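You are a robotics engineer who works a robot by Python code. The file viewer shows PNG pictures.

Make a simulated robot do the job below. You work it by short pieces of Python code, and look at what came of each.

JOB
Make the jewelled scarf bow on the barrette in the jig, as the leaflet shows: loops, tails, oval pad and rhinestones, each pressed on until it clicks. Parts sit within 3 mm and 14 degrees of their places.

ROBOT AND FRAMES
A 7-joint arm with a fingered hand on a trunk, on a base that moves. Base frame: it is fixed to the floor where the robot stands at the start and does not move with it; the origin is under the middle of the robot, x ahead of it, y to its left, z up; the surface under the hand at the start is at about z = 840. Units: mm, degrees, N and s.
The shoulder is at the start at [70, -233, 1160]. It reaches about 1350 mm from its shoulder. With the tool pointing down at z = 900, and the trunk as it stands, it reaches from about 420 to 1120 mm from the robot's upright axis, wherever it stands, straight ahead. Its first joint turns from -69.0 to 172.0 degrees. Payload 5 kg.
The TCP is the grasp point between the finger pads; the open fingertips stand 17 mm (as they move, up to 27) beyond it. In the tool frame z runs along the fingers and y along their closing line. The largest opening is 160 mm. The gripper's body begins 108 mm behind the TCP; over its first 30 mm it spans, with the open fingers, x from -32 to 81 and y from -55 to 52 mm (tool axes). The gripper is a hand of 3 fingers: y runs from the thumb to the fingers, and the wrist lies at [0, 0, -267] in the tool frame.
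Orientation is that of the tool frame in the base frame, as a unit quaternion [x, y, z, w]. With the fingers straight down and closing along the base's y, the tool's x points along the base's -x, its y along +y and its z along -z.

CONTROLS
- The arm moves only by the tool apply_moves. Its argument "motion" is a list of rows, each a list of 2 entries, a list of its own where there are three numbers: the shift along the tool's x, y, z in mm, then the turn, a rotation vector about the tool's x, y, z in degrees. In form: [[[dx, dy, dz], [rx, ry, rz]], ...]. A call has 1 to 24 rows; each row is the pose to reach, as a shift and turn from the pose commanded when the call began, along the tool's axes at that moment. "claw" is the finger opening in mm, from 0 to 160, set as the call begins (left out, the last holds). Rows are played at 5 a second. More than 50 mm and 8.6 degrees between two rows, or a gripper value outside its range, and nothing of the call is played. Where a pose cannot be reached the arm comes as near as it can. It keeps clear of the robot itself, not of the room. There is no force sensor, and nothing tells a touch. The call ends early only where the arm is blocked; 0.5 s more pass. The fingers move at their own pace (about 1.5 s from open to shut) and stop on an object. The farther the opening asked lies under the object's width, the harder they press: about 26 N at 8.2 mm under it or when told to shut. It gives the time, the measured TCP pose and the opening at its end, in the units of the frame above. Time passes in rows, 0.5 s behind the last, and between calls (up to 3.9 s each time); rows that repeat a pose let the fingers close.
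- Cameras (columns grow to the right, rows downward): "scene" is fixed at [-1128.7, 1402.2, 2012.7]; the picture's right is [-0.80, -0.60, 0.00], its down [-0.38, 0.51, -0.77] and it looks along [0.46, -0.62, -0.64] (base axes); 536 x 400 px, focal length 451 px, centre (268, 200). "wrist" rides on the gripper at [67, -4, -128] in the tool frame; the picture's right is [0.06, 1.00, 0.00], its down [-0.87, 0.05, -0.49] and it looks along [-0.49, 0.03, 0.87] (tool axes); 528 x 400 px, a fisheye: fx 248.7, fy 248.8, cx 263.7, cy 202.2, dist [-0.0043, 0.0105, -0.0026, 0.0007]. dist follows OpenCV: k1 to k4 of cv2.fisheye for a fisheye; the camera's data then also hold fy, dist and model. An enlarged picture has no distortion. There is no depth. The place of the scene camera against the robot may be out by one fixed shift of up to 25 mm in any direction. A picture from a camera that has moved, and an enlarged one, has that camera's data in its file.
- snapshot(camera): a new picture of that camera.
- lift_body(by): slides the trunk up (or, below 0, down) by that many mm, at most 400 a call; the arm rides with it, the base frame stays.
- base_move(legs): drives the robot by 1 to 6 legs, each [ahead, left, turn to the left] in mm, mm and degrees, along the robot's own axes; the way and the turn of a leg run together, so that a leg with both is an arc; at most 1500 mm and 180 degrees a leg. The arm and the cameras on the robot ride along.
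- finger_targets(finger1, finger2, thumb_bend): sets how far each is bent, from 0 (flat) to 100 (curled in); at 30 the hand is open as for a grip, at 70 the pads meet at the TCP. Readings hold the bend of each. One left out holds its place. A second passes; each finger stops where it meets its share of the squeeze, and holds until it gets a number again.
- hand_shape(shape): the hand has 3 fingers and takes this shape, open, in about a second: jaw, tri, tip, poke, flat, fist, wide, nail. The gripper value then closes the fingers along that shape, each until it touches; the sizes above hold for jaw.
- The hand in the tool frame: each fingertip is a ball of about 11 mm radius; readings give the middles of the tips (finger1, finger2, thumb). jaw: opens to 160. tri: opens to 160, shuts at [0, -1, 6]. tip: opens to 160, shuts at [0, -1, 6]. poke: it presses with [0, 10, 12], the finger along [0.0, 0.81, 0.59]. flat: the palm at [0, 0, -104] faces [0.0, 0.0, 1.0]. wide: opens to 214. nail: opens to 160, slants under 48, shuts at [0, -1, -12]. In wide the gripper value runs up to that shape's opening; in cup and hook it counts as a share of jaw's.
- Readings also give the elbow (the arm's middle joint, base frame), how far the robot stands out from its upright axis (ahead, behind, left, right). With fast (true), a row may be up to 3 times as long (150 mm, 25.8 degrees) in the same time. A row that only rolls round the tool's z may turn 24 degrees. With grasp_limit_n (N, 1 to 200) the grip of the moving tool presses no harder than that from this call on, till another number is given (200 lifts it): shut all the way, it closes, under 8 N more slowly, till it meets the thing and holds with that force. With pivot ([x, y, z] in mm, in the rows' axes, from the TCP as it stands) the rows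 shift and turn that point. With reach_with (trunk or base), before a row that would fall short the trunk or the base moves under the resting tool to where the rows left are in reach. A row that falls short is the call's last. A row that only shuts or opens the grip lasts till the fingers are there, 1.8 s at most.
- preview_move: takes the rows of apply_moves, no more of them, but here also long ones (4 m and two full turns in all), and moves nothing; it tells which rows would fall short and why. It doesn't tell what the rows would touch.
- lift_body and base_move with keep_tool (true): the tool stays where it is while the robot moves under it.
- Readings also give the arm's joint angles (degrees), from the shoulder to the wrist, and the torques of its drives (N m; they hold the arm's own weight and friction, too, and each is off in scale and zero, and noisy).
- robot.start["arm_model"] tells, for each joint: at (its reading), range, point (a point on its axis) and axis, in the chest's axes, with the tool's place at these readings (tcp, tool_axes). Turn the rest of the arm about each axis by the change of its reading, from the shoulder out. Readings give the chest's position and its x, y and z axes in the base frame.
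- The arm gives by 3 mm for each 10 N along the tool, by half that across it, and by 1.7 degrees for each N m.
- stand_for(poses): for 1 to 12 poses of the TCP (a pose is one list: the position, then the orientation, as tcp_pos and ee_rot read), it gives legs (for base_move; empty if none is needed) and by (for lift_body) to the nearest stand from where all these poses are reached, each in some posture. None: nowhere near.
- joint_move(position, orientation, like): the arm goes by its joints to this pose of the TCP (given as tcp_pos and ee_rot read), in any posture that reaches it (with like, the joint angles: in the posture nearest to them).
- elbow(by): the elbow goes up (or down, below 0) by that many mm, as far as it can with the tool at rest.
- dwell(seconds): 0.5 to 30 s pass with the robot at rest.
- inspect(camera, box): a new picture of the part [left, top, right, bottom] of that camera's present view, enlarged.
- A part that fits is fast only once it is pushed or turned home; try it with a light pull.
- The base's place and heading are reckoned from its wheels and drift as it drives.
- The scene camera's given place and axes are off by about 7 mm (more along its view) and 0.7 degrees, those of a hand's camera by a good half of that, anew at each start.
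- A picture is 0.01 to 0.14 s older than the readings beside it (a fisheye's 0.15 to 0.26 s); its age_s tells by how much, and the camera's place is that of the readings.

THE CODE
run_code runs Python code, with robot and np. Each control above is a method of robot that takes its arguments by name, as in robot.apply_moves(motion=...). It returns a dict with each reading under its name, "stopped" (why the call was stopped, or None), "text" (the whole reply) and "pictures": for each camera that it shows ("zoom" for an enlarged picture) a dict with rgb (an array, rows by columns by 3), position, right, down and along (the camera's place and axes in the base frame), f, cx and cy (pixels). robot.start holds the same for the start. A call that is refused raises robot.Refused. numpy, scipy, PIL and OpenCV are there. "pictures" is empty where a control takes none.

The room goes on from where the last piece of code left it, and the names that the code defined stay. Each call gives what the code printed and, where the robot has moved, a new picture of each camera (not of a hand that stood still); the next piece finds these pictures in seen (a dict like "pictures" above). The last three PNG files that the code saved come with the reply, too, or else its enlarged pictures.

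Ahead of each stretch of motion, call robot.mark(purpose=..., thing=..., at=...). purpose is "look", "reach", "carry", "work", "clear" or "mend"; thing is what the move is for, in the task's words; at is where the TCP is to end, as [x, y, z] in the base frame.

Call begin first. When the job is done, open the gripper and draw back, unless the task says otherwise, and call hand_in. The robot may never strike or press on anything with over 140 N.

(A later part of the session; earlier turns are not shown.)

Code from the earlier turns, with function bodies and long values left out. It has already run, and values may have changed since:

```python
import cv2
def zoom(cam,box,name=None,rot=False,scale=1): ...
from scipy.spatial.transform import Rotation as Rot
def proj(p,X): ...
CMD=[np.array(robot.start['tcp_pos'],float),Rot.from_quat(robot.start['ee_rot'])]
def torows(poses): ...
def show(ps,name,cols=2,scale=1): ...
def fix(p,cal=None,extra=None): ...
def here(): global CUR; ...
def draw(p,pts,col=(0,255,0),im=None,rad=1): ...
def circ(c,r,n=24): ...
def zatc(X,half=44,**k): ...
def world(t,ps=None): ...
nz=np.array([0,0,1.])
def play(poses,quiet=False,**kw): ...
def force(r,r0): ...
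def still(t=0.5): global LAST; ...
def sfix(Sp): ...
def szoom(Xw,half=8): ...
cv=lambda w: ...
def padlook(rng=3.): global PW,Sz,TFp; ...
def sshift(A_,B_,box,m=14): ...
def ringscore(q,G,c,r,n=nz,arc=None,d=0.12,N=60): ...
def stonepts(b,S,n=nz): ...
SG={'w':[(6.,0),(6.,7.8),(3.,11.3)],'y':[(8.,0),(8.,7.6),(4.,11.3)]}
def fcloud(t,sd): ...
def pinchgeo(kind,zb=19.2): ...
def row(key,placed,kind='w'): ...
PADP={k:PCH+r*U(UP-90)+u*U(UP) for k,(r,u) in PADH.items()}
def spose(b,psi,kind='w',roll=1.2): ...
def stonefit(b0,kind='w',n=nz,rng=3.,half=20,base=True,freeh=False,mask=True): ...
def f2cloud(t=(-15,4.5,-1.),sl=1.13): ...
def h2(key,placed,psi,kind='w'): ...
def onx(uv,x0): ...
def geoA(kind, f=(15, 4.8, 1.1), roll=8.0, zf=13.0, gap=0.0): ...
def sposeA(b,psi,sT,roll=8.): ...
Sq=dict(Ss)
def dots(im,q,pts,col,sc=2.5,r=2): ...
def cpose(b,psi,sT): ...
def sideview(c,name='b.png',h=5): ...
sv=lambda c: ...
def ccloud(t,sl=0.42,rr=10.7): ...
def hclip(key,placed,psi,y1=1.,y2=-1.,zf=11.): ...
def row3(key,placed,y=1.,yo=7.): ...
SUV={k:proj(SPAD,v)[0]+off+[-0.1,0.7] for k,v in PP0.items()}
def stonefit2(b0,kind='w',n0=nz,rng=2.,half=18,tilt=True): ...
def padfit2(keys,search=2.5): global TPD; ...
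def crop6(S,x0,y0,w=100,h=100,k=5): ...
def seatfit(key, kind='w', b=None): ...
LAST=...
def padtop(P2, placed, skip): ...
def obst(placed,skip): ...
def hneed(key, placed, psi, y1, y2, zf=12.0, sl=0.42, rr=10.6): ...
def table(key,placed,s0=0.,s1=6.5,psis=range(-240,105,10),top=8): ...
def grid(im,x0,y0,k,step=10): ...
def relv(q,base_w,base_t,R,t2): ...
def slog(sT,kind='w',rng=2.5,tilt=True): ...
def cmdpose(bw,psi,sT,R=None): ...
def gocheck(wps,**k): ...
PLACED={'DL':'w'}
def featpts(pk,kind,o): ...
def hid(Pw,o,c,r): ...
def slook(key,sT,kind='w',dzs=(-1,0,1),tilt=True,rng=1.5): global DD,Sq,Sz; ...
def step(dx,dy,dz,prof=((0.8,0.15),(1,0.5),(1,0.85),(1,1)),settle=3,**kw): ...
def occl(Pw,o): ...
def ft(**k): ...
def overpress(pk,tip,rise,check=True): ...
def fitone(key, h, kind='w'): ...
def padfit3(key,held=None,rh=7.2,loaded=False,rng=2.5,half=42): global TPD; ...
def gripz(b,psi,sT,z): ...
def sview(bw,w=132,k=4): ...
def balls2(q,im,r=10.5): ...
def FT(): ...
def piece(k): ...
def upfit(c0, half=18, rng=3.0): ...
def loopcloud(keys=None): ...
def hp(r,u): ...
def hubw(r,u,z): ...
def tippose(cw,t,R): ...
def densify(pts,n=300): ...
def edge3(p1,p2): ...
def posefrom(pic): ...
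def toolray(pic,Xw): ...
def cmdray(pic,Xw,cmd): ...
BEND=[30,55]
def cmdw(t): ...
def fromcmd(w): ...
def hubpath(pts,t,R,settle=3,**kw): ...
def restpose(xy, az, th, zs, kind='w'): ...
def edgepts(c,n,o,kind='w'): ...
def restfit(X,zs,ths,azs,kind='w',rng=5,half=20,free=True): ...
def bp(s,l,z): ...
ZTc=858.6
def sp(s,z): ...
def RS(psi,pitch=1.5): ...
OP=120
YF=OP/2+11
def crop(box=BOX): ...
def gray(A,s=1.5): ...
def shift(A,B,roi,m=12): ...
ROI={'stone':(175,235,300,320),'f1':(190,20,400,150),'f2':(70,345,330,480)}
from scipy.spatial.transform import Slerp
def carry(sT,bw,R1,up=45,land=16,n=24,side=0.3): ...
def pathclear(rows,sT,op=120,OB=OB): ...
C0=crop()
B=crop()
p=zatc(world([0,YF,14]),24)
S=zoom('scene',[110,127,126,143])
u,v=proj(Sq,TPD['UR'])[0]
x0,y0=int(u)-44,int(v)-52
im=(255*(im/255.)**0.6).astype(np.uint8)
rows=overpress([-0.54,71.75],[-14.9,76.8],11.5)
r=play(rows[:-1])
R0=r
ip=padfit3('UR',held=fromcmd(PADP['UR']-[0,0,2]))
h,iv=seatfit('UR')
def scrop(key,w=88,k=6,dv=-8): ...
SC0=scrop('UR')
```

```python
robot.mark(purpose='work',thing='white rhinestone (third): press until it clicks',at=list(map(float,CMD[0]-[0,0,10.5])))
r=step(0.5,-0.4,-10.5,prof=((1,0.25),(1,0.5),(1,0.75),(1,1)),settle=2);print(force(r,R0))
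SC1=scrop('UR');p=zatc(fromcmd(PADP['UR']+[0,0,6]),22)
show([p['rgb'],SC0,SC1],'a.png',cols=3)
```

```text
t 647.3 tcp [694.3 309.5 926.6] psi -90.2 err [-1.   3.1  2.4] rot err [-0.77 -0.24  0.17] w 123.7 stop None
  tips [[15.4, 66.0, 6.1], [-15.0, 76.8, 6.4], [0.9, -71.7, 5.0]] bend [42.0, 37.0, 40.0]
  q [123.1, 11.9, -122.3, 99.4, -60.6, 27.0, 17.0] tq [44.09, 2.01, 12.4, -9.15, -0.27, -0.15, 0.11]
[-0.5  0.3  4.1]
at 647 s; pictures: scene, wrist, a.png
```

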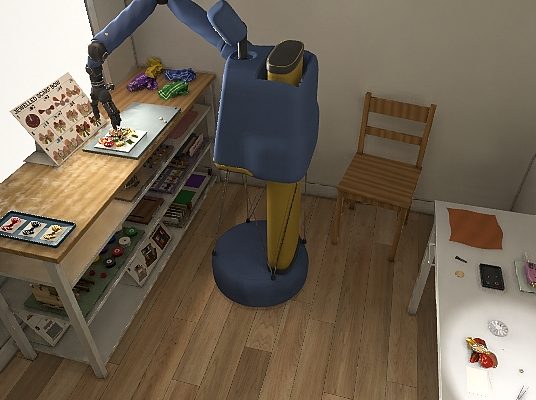

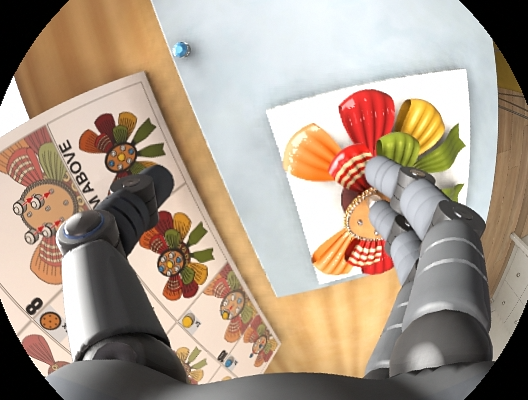

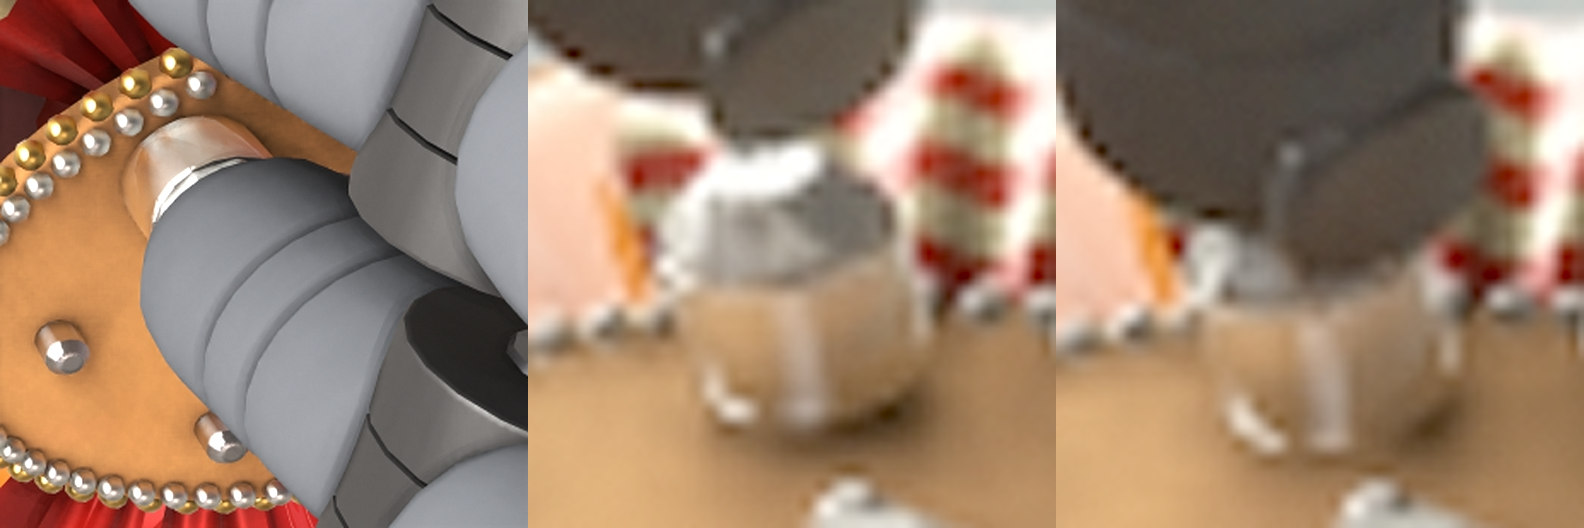

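```python
p0,Rc=CMD[0].copy(),CMD[1]
r=play([(p0-[0,0,1.8],Rc),(p0-[0,0,2.4],Rc),(p0-[0,0,2.402],Rc)]);print(force(r,R0));SC2=scrop('UR')
robot.mark(purpose='clear',thing='white rhinestone (third)',at=list(map(float,p0+[0,0,16])))
r=play([(p0+[0,0,3],Rc),(p0+[0,0,11],Rc),(p0+[0,0,16],Rc),(p0+[0,0,16.002],Rc)])
PLACED['UR']='w';SC3=scrop('UR')
ip=padfit3('UR',held=fromcmd(PADP['UR']-[0,0,2]));h,iv=seatfit('UR')
show([SC0,SC2,SC3,ip,iv],'a.png',cols=3)
```

```text
t 648.4 tcp [694.1 309.7 925.3] psi -90.0 err [-1.2  3.3  3.5] rot err [-1.09 -0.24  0.  ] w 123.7 stop None
  tips [[15.4, 66.0, 6.1], [-15.0, 77.3, 6.6], [0.9, -71.7, 5.0]] bend [42.0, 37.0, 40.0]
  q [122.9, 12.0, -122.3, 99.2, -60.5, 27.3, 16.8] tq [42.97, 1.45, 12.08, -6.97, -0.43, -0.53, 0.04]
[-1.   0.6  6.5]
t 649.5 tcp [695.4 309.5 940.1] psi -90.1 err [ 0.1  3.1 -0.1] rot err [-0.2  -0.16  0.08] w 123.7 stop None
  tips [[15.4, 66.0, 6.1], [-14.9, 75.3, 5.2], [0.9, -71.7, 5.0]] bend [42.0, 37.0, 40.0]
  q [124.5, 11.7, -122.5, 99.5, -60.7, 27.8, 17.2] tq [47.35, 2.61, 14.36, -9.62, -0.37, -0.1, 0.23]
pad fit [ 1.31  0.96 -0.32 -0.03] score 6.19 81 pts; UR peg in tool [-15.38  77.12  34.76]
UR height over seat 2.1 score 5.95 median 3.76
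at 650 s; pictures: scene, wrist, a.png
```

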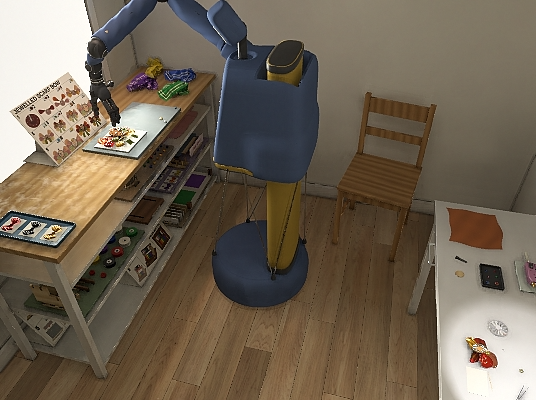

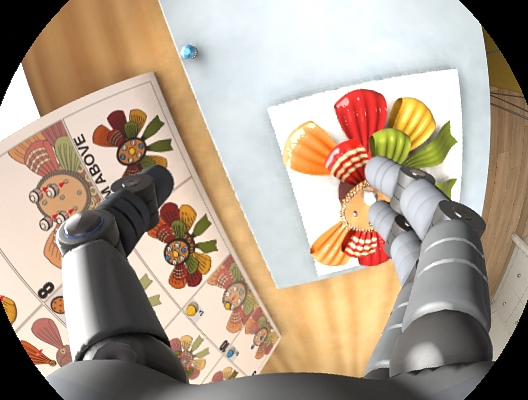

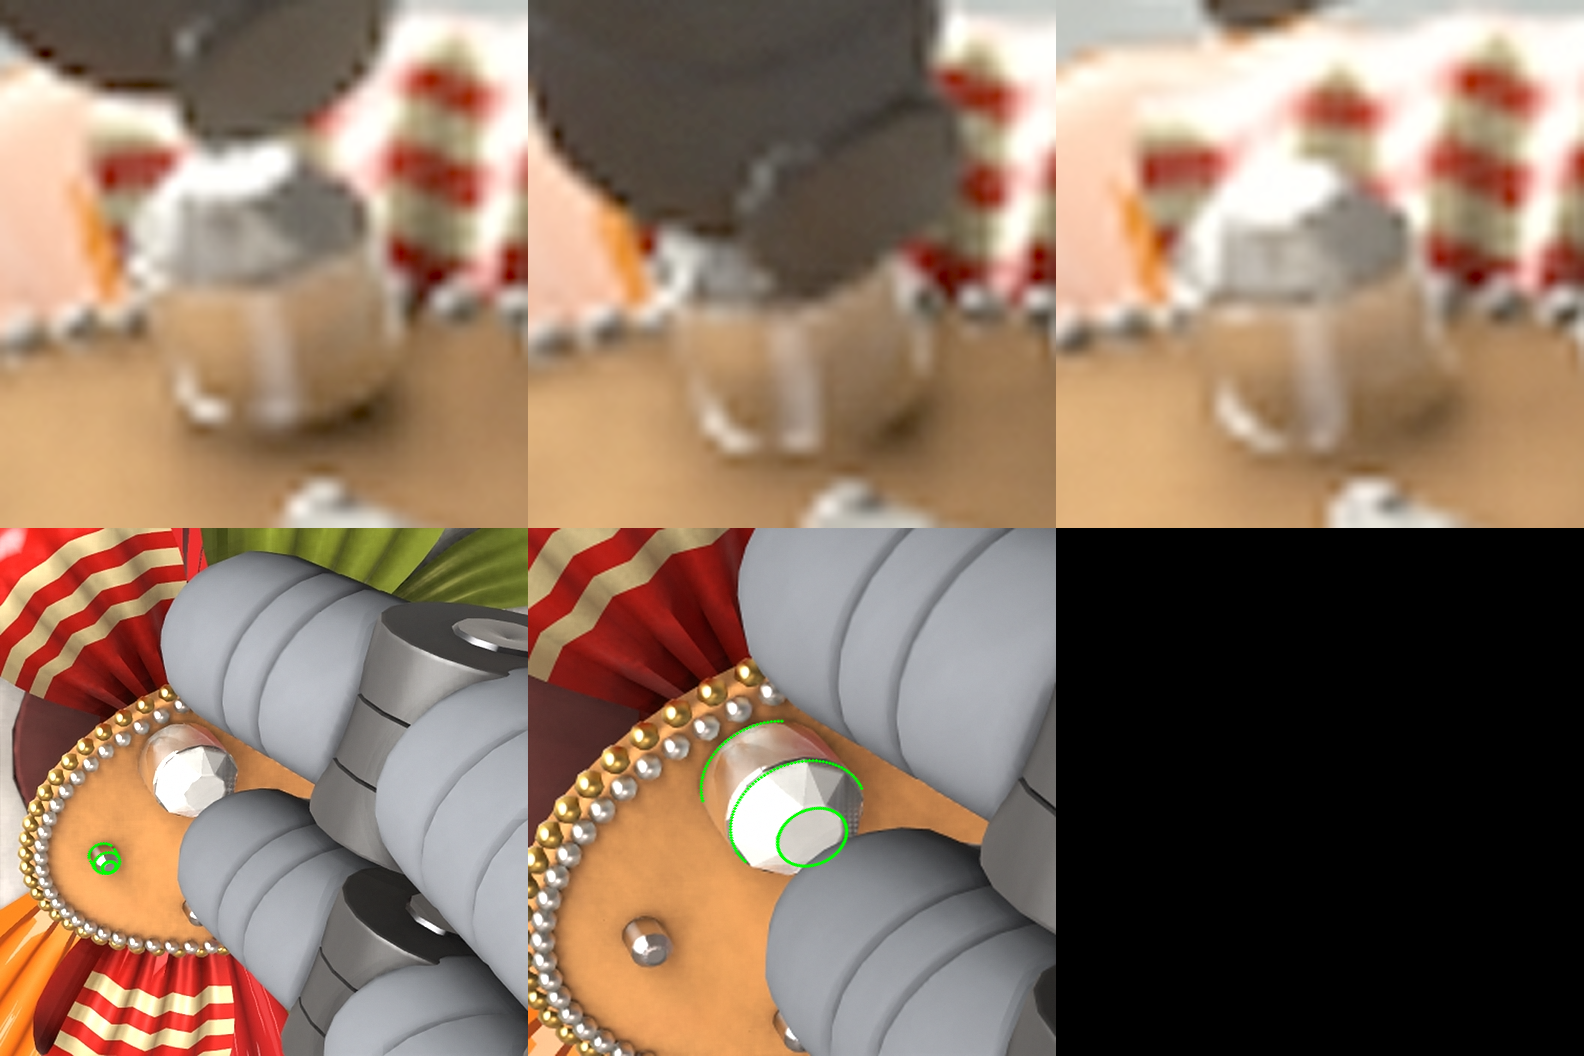

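```python
def scmp(keys,w=66,k=8,dv=-6,kinds=None):
    S=zoom('scene',[110,127,126,143]);off=np.mean([SUV[j]-proj(S,PADP[j])[0] for j in SUV],0);q=dict(S);q['cx']+=off[0];q['cy']+=off[1];ims=[]
    for key in keys:
        u,v=SUV[key];x0,y0=u-w/2,v-w/2+dv;M=np.array([[k,0,-k*x0+(k-1)/2],[0,k,-k*y0+(k-1)/2]]);im=cv2.warpAffine(S['rgb'],M,(w*k,w*k),flags=cv2.INTER_CUBIC);im=(255*(im/255.)**0.6).astype(np.uint8)
        P=proj(q,stonepts(PADP[key]-[0,0,3.35],SG['y' if key=='c' else 'w'],nz))+SUV[key]-proj(q,PADP[key])[0]
        ims.append(im.copy())
        for a,b_ in (P-[x0,y0]+0.5)*k:cv2.circle(im,(int(a),int(b_)),1,(0,255,0),-1)
        ims.append(im)
    return ims[::2]+ims[1::2]
show(scmp(['UR','DR','DL']),'a.png',cols=3)
```

```text
at 650 s; pictures: a.png
```

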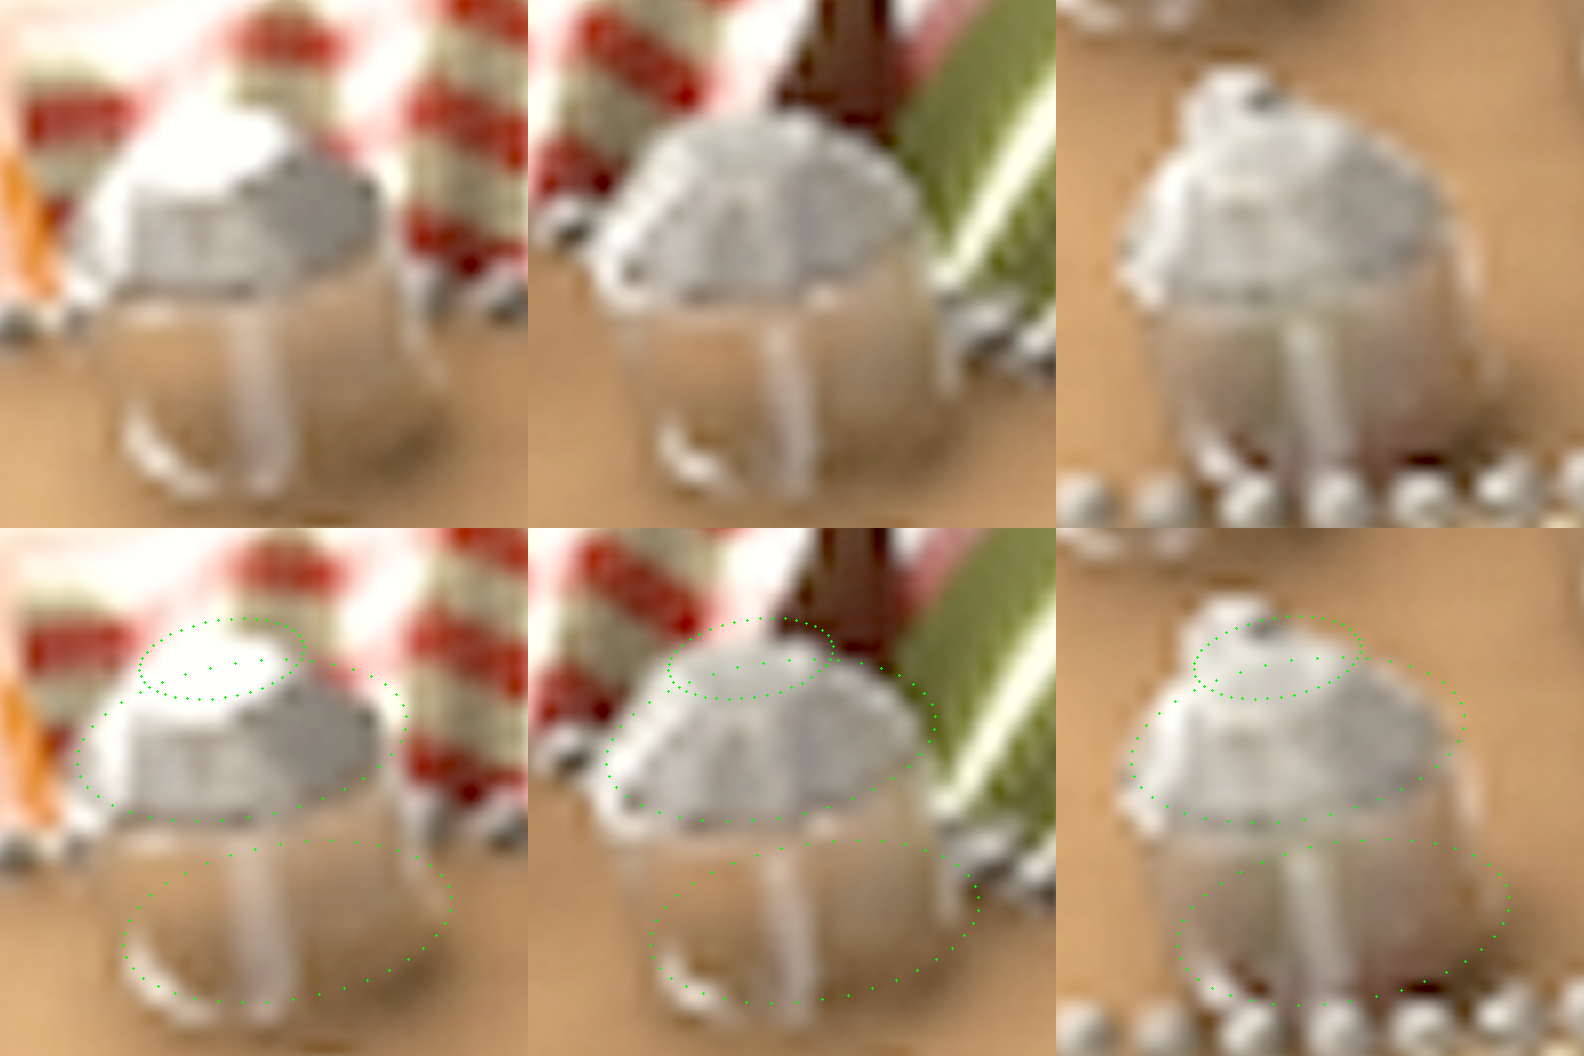

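```python
def travel(sT,bw,R1,up=25,land=45,n=14,side=0.05):return carry(sT,bw,R1,up=up,land=land,n=n,side=side)
sH=np.array([0,YF,6+23.]);SW4=np.array([537,79,ZTc])
rows=travel(sH,SW4,RS(-110),up=25,land=70,n=14)
OB=np.vstack([loopcloud()[::2]]+[circ(PADP[k]+[0,0,h],r_,16) for k in PADP for h,r_ in (((8,3),(4.5,6)) if k in PLACED else ((0.6,2),))]+[circ([576.4,71.2,ZTc+11.3],8,16),circ([766,227,ZTc+11.3],6,16),circ([607,-60,ZTc+11.3],6,16)])
print(pathclear(rows,sH,OB=OB));pv=robot.preview_move(motion=torows(rows))['text'];print(pv)
here();p=zatc(SW4+[0,0,5],20);show([draw(p,stonepts(SW4,SG['w'],nz)),sview(SW4)],'a.png')
```

```text
[[  35.3   10.3  912.2   27.5   13.6   90.5    9.3   50.5]
 [  41.9    4.3  916.8   32.1   19.2   88.5   17.4   58. ]
 [  53.4   -6.4  920.3   36.1   28.7   82.3   19.5   69.2]
 [  69.1  -20.8  922.5   44.4   36.2   75.    24.4   83.8]
 [  88.   -38.2  923.    57.2   41.8   72.2   38.6  100.8]
 [ 109.1  -57.6  921.7   68.4   54.    78.4   48.2  119.3]
 [ 131.1  -77.9  918.4   86.    64.6   96.    66.7  138.3]
 [ 152.9  -98.   912.9   81.9   81.6  120.9   85.   156.3]
 [ 173.2 -116.7  905.2   62.2   79.4  117.7   61.2  171.8]
 [ 190.6 -132.7  895.2   47.5   58.6  102.2   42.3  183.2]
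 [ 203.7 -144.8  883.3   37.8   42.3   93.    30.1  189.4]
 [ 211.4 -151.9  871.1   31.9   31.1   88.    25.5  190.3]
 [ 214.3 -154.6  861.9   29.1   25.8   85.8   26.2  187.9]
 [ 214.9 -155.1  858.6   28.4   24.4   85.2   27.   186.7]]
every row is in reach
fingertips at the last pose, as now bent (base frame): [[536.0, 64.0, 881.0], [537.0, 95.0, 881.0], [671.0, 31.0, 886.0]]
at 650 s; pictures: scene, wrist, a.png
```

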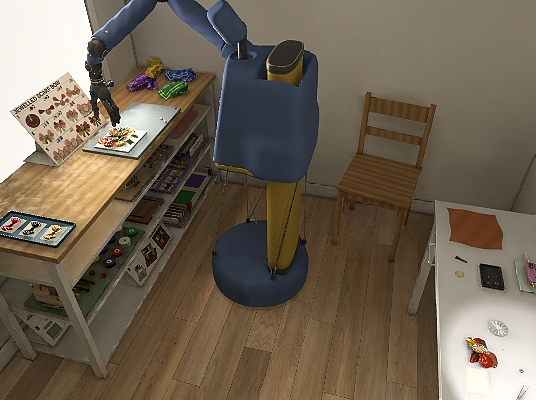

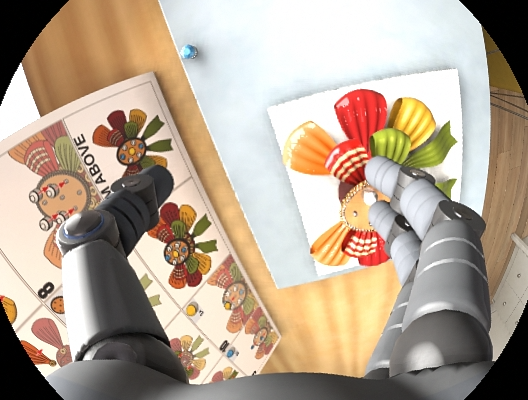

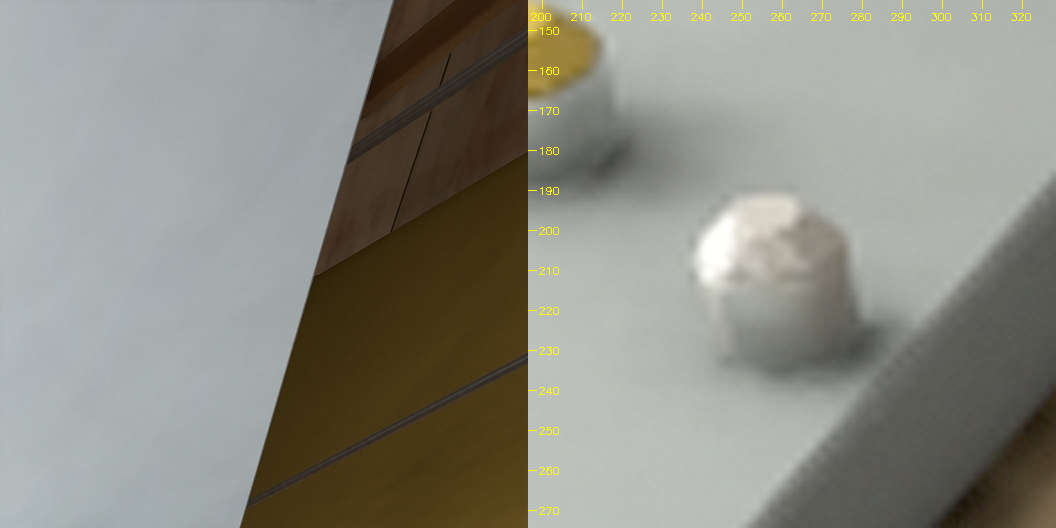

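```python
sH=np.array([0,YF,6+25.]);rows=travel(sH,SW4,RS(-110),up=28,land=70,n=14);rows+=[(rows[-1][0]-[0,0,0.002],rows[-1][1])]
robot.mark(purpose='reach',thing='white rhinestone (fourth)',at=list(map(float,rows[-1][0])))
r=play(rows,claw=OP);BEND[:]=[40,40]
t,iv=slog(sH,tilt=False,rng=5)
p=zatc(world([0,YF,16]),40);q=fix(p);im=(255*(p['rgb']/255.)**0.6).astype(np.uint8);show([balls2(q,im),iv],'a.png')
```

```text
t 652.7 tcp [600.9  54.4 890.2] psi -109.6 err [-2.5  2.  -1. ] rot err [-0.04 -0.1  -0.37] w 118.9 stop None
  tips [[15.4, 70.1, 6.0], [-14.2, 71.1, 5.7], [0.9, -71.7, 5.0]] bend [40.0, 40.0, 40.0]
  q [128.3, 35.2, -125.7, 131.5, -62.6, 14.1, 41.3] tq [38.24, -4.68, 12.92, -5.16, -0.22, -0.05, 0.27]
stone [-1.5  71.87 30.98] tilt [ 0.  -1.5] score 5.85
at 653 s; pictures: scene, wrist, a.png
```

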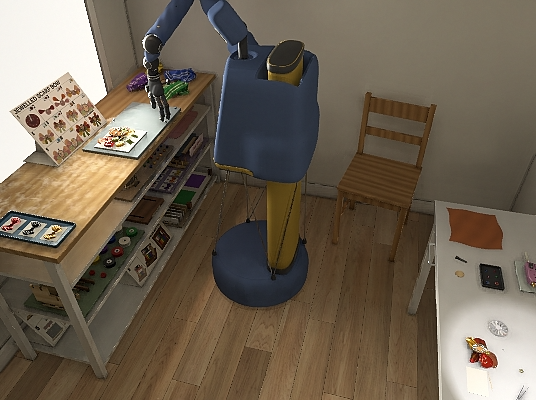

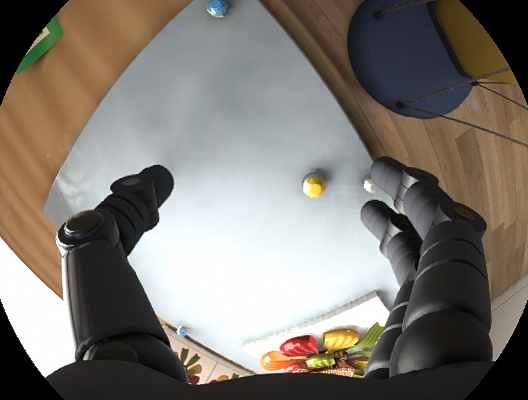

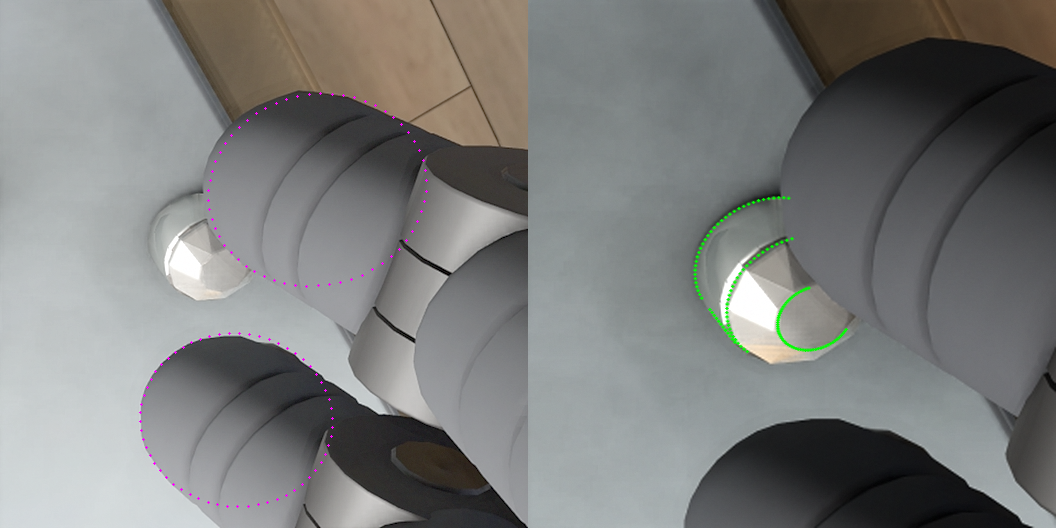

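```python
r=step(-1.5,0.5,-10,prof=((0.7,0.3),(1,0.7),(1,0.93),(1,1)),settle=2);R0=r
t,iv=slog([0,71,21],tilt=False,rng=2.5)
p=zatc(world([0,YF,12]),30);q=fix(p);im=(255*(p['rgb']/255.)**0.6).astype(np.uint8)
S=szoom(SW4+[0,0,8],8);u,v=proj(sfix(S),SW4+[0,0,8])[0];show([balls2(q,im),iv,crop6(S,int(u)-78,int(v)-70,132,132,4)],'a.png',cols=3)
```

```text
t 654.0 tcp [603.   56.8 880.2] psi -109.5 err [-0.5  2.8 -1. ] rot err [ 0.06 -0.03 -0.46] w 118.9 stop None
  tips [[15.4, 70.1, 6.0], [-14.2, 71.1, 5.7], [0.9, -71.7, 5.0]] bend [40.0, 40.0, 40.0]
  q [127.2, 35.0, -125.9, 131.3, -62.4, 13.1, 41.2] tq [39.08, -3.99, 13.46, -4.43, -0.2, 0.13, 0.23]
stone [-0.6  72.85 20.95] tilt [ 0.  -1.5] score 5.78
at 654 s; pictures: scene, wrist, a.png
```

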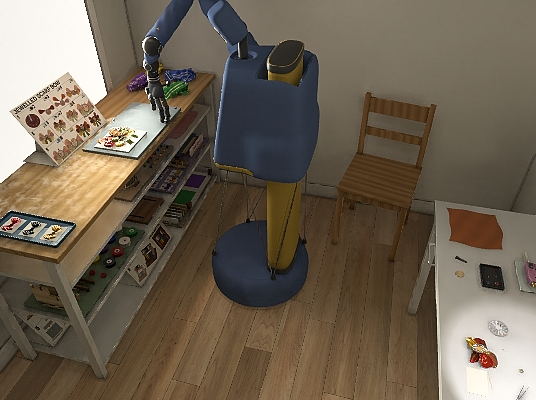

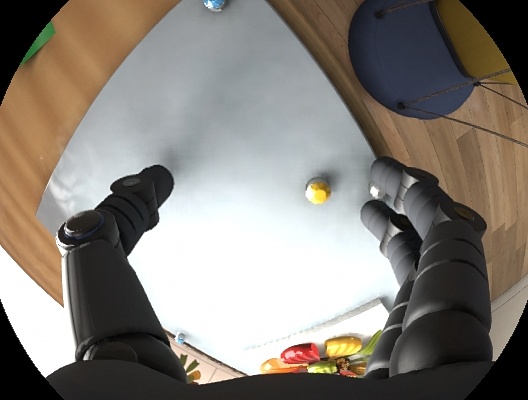

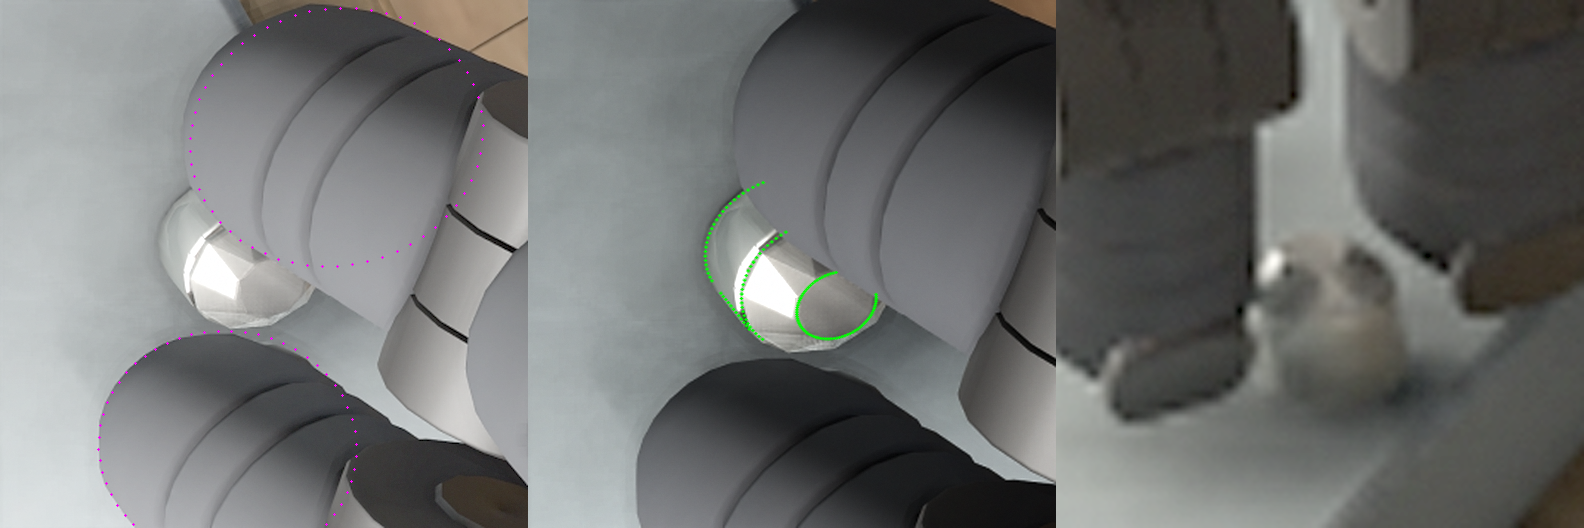

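```python
r=step(-0.35,1.4,-0.4,prof=((1,0.5),(1,1)),settle=1);R0=r
t,iv=slog([0,71,20.2],tilt=False,rng=2.5)
p=zatc(world([0,YF,12]),30);q=fix(p);im=(255*(p['rgb']/255.)**0.6).astype(np.uint8)
S=szoom(SW4+[0,0,8],8);u,v=proj(sfix(S),SW4+[0,0,8])[0];show([balls2(q,im),iv,crop6(S,int(u)-78,int(v)-70,132,132,4)],'a.png',cols=3)
```

```text
t 654.7 tcp [601.8  58.  880.3] psi -109.7 err [-0.5  3.2 -0.5] rot err [-0.01  0.06 -0.3 ] w 118.9 stop None
  tips [[15.4, 70.1, 6.0], [-14.2, 71.1, 5.7], [0.9, -71.7, 5.0]] bend [40.0, 40.0, 40.0]
  q [127.2, 34.9, -125.9, 131.4, -62.4, 13.0, 41.4] tq [37.66, -4.82, 14.08, -3.63, -0.21, 0.2, 0.19]
stone [ 0.04 71.43 20.19] tilt [-0.  -1.4] score 5.84
at 655 s; pictures: scene, wrist, a.png
```

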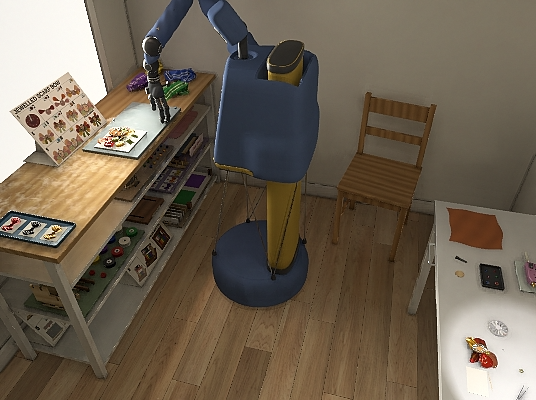

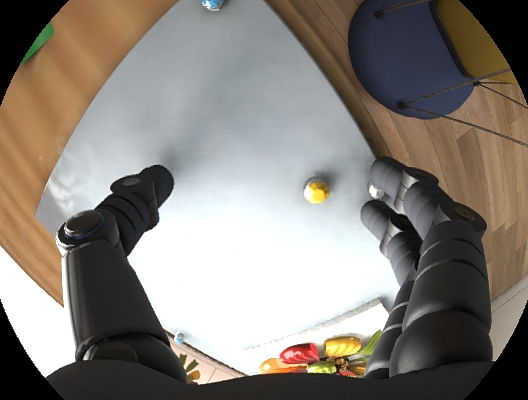

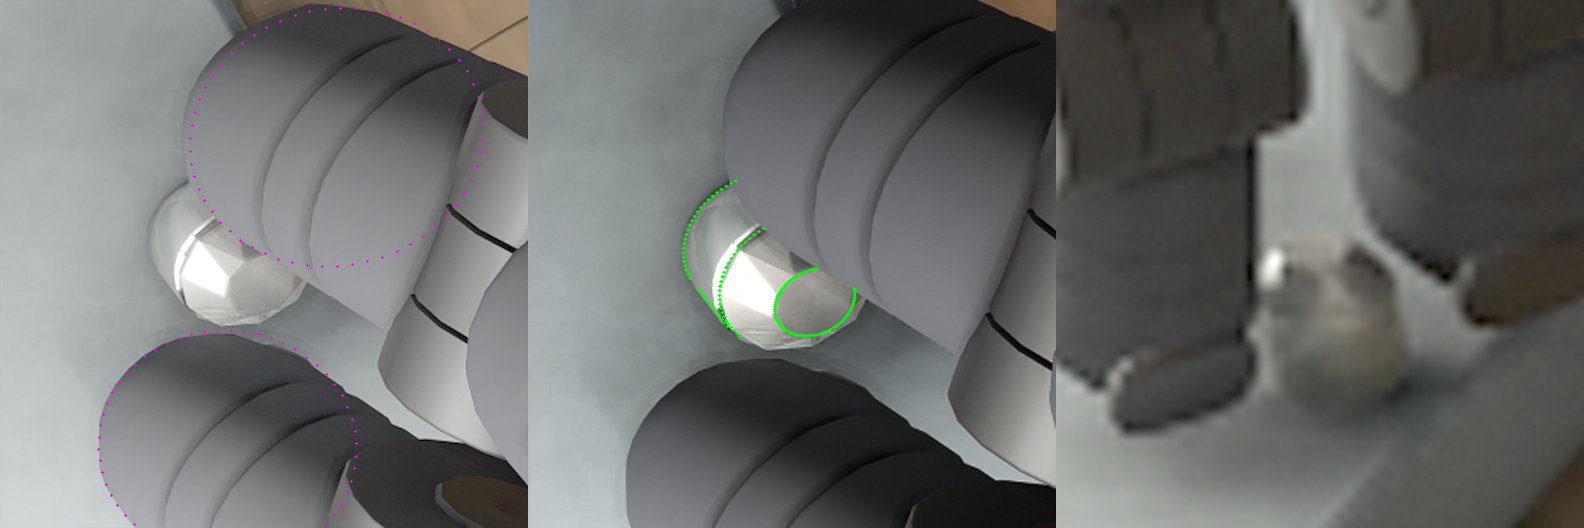

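```python
robot.mark(purpose='reach',thing='white rhinestone (fourth): clip between two fingers',at=list(map(float,CMD[0]-[0,0,6.2])))
r=step(0,0.2,-6.2,prof=((1,0.35),(1,0.7),(1,0.92),(1,1)),settle=1);print(force(r,R0))
t,iv0=slog([0,71,17],tilt=False,rng=2);A0=crop();show([iv0,A0],'a.png')
```

```text
t 656.0 tcp [602.3  56.5 877. ] psi -109.5 err [0.2 1.6 2.4] rot err [-0.77 -0.05 -0.46] w 120.1 stop None
  tips [[15.4, 71.7, 6.2], [-14.2, 71.1, 5.7], [0.9, -71.7, 5.0]] bend [40.0, 40.0, 40.0]
  q [126.6, 35.3, -125.9, 131.0, -62.1, 13.2, 40.8] tq [34.31, -5.0, 12.86, -2.54, -0.06, -0.31, 0.27]
[-1.5 -0.4  7.1]
stone [ 0.31 70.2  17.01] tilt [-0.1 -0.7] score 6.23
at 656 s; pictures: scene, wrist, a.png
```

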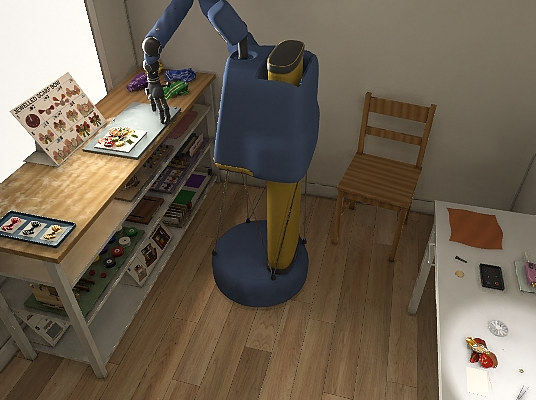

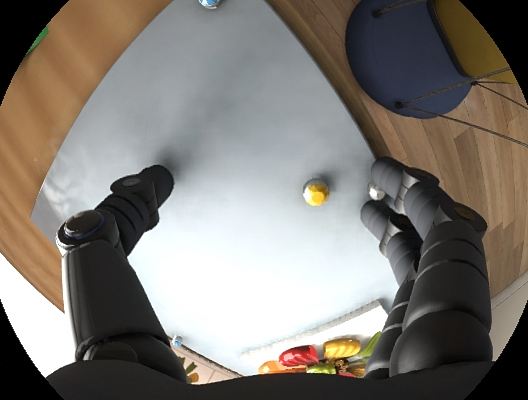

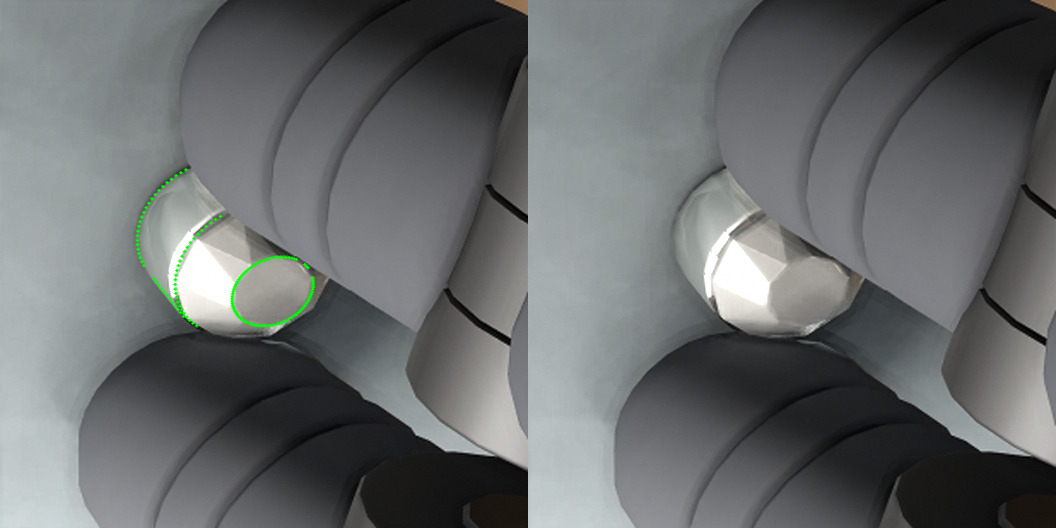

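```python
p0,Rc=CMD[0].copy(),CMD[1]
robot.mark(purpose='carry',thing='white rhinestone (fourth): lift',at=list(map(float,p0+[0,0,8])))
r=play([(p0+[0,0,2.5],Rc),(p0+[0,0,5],Rc),(p0+[0,0,7.5],Rc),(p0+[0,0,8],Rc),(p0+[0,0,8.004],Rc)]);print(force(r,R0))
t,iv=slog([0,71,18.8],tilt=True,rng=2);A=crop()
still(1.0);B=crop();print(LAST['time'],{k:shift(A,B,v) for k,v in ROI.items()},LAST['fingertips'][:2])
t,iv2=slog([0,71,18.8],tilt=True,rng=2)
show([iv,iv2],'a.png')
```

```text
t 657.5 tcp [601.3  57.  882.1] psi -109.8 err [-0.8  2.1 -0.5] rot err [-0.04 -0.1  -0.21] w 118.7 stop None
  tips [[14.3, 69.6, 6.1], [-15.4, 69.9, 5.7], [0.9, -71.7, 5.0]] bend [40.0, 40.0, 40.0]
  q [127.5, 34.7, -126.1, 131.4, -62.1, 13.2, 41.6] tq [37.05, -4.22, 13.24, -4.98, -0.31, 0.1, 0.05]
[-0.9  0.4  1.4]
stone [-0.71 70.38 18.81] tilt [ 2.5 -1.2] score 6.41
659.0 {'stone': array([ 1.8, -2. ]), 'f1': array([4.2, 0.3]), 'f2': array([-1.3, -5.9])} [[14.3, 69.6, 6.1], [-14.7, 71.2, 6.9]]
stone [ 0.4  70.98 18.79] tilt [-3.1 -2.1] score 6.45
at 659 s; pictures: scene, wrist, a.png
```

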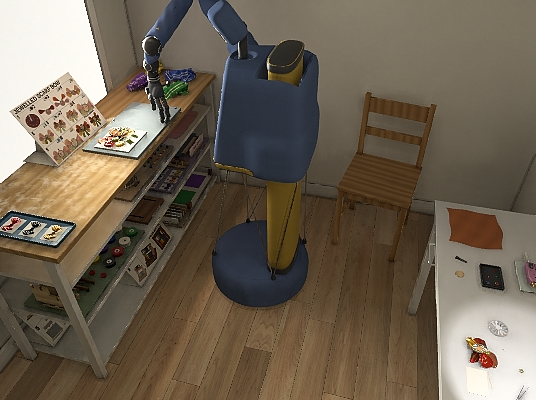

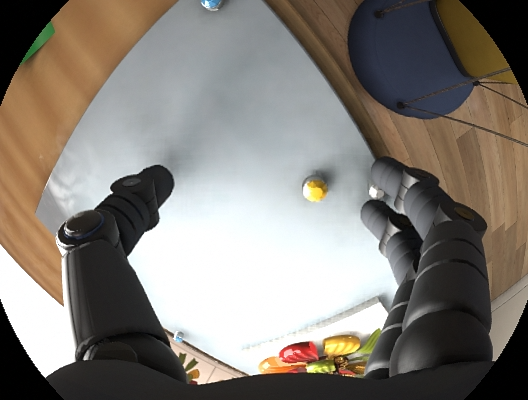

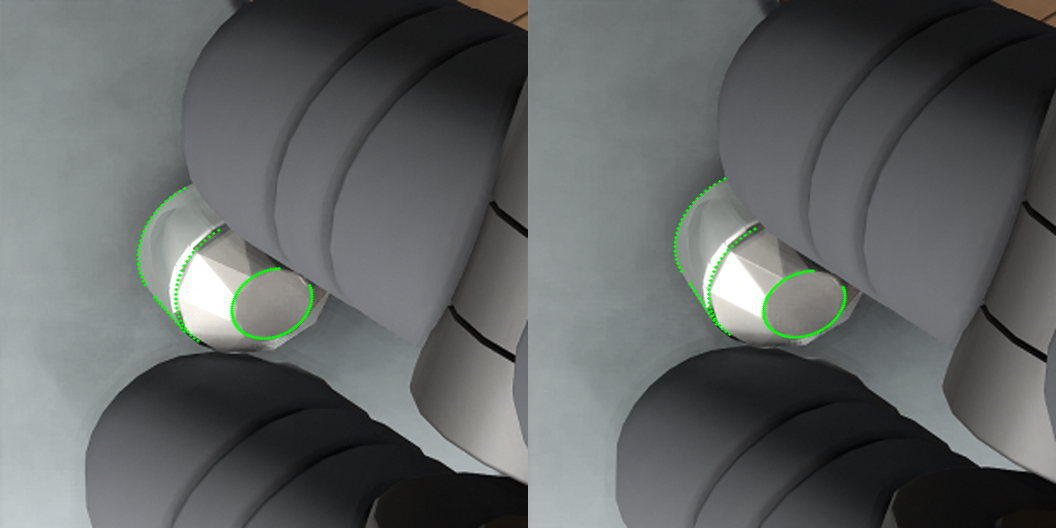

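```python
def carry(sT,bw,R1,up=45,land=16,n=24,side=0.3,ramp=0.25):
    P0=cmdw(sT);P3=np.array(bw,float);P1=P0+[0,0,up]+0.04*(P3-P0)*[1,1,0];P2=P3+[0,0,land]+side*(P0-P3)*[1,1,0]
    u=np.linspace(0,1,400)[:,None];Cv=(1-u)**3*P0+3*u*(1-u)**2*P1+3*u*u*(1-u)*P2+u**3*P3;L=np.r_[0,np.cumsum(np.linalg.norm(np.diff(Cv,axis=0),axis=1))];sl=Slerp([0,1],Rot.concatenate([CMD[1],R1]))
    t=(np.arange(n)+0.5)/n;v=np.sin(np.pi/2*np.clip(np.minimum(t,1-t)/ramp,0,1))**1.3;s=np.cumsum(v)/v.sum();rows=[]
    for x in s:
        P=np.array([np.interp(x*L[-1],L,Cv[:,k]) for k in range(3)]);y=np.clip((x-0.06)/0.89,0,1);R=sl(y*y*(3-2*y)*0.5+0.5*y);rows.append(cmdpose(P,0,sT,R=R))
    return rows
sT=np.array([0,70.8,18.7])
rows=carry(sT,PADP['UL']+[0,0,-3.35+8],RS(-108),up=62,land=30,side=0.12)
print(pathclear(rows,sT,OB=OB));print(robot.preview_move(motion=torows(rows))['text'])
```

```text
[[ 211.8 -155.4  863.4   28.1   25.5   82.2   28.   184. ]
 [ 210.7 -154.6  867.7   28.6   26.9   82.6   27.8  185.6]
 [ 207.4 -152.1  874.9   30.1   31.    83.7   29.   187.2]
 [ 200.8 -147.2  883.3   33.6   38.6   85.8   33.5  187.3]
 [ 191.3 -140.2  891.3   39.5   49.4   89.3   41.4  185.3]
 [ 180.  -131.9  898.1   48.    61.9   94.6   52.4  181.5]
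 [ 168.  -123.   903.7   58.2   75.3  101.5   64.6  176.7]
 [ 155.8 -114.   908.2   69.4   83.2  109.7   77.7  171.1]
 [ 143.4 -104.9  911.9   81.6   71.5  119.    84.9  165.1]
 [ 130.9  -95.6  915.    85.4   60.7  117.6   72.2  158.5]
 [ 118.3  -86.3  917.5   73.5   51.4  106.4   60.3  151.7]
 [ 105.6  -77.   919.5   62.6   44.2   96.    49.7  144.5]
 [  92.9  -67.6  921.1   53.1   40.1   86.9   41.2  137.1]
 [  80.2  -58.2  922.2   45.7   34.5   79.3   36.1  129.4]
 [  67.4  -48.8  922.8   41.4   28.5   73.6   31.4  121.5]
 [  54.7  -39.4  923.    34.6   27.    70.1   23.8  113.4]
 [  41.9  -30.   922.7   28.1   17.1   68.9   21.7  105. ]
 [  29.2  -20.6  921.7   25.5   12.4   70.1   12.5   96.3]
 [  16.7  -11.3  919.9   14.    13.6   67.6    5.6   87.4]
 [   5.3   -3.   917.4    8.2   14.3   65.2    7.7   78.8]
 [  -3.7    3.7  914.2    6.4   12.3   63.9    7.8   71.4]
 [  -9.9    8.2  910.9    8.3   10.6   63.     4.1   65.8]
 [ -12.9   10.5  908.4    6.4   10.3   62.3    1.4   62.6]
 [ -13.6   11.   907.6    5.8   10.2   62.     0.8   61.8]]
every row is in reach
fingertips at the last pose, as now bent (base frame): [[602.0, 339.0, 920.0], [610.0, 367.0, 919.0], [741.0, 309.0, 925.0]]
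at 659 s; pictures: scene, wrist
```

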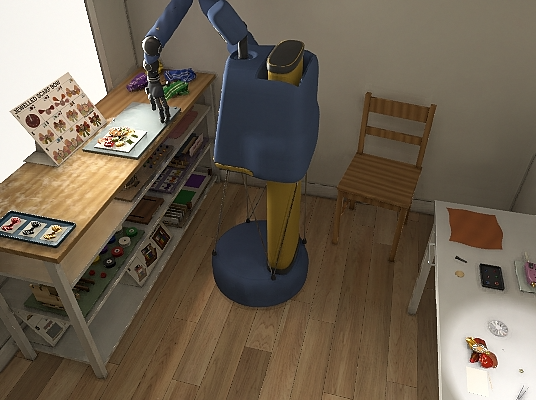

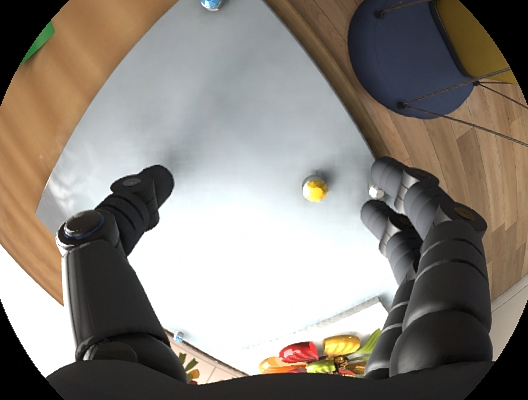

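```python
rows=carry(sT,PADP['UL']+[0,0,-3.35+8],RS(-108),up=62,land=36,side=0.12)
robot.mark(purpose='carry',thing='white rhinestone (fourth) to upper left pad peg',at=list(map(float,rows[-1][0])))
r=play(rows);B=crop();print({k:shift(A,B,v) for k,v in ROI.items()})
tS,nS=slook('UL',[0,71,18.8])
```

```text
t 664.3 tcp [671.6 330.7 928.6] psi -108.1 err [-2.1  2.2  0.6] rot err [ 0.13 -0.09  0.14] w 118.9 stop None
  tips [[14.3, 69.6, 6.1], [-14.4, 70.7, 5.9], [0.9, -71.7, 5.0]] bend [40.0, 40.0, 40.0]
  q [122.9, 9.7, -120.4, 99.5, -61.9, 26.5, 37.5] tq [46.32, 4.8, 15.85, -8.88, -0.21, 0.02, 0.03]
{'stone': array([-0.9, -6.4]), 'f1': array([ 3. , -6.1]), 'f2': array([-2.9, -1. ])}
pad fit [ 1.57  1.46  0.36 -0.31] score 5.74 550 pts; UL peg in tool [-0.   69.27 23.46]
stone base [-0.62 71.28 18.77] axis (tool x,y) [ 4.4 -3.6] 6.57
-1 base minus seat (tool x, tool y, up) [-1.06  2.65  6.99]
0 base minus seat (tool x, tool y, up) [-0.61  2.14  7.99]
1 base minus seat (tool x, tool y, up) [-0.16  1.63  8.99]
at 664 s; pictures: scene, wrist, b.png, a.png
```

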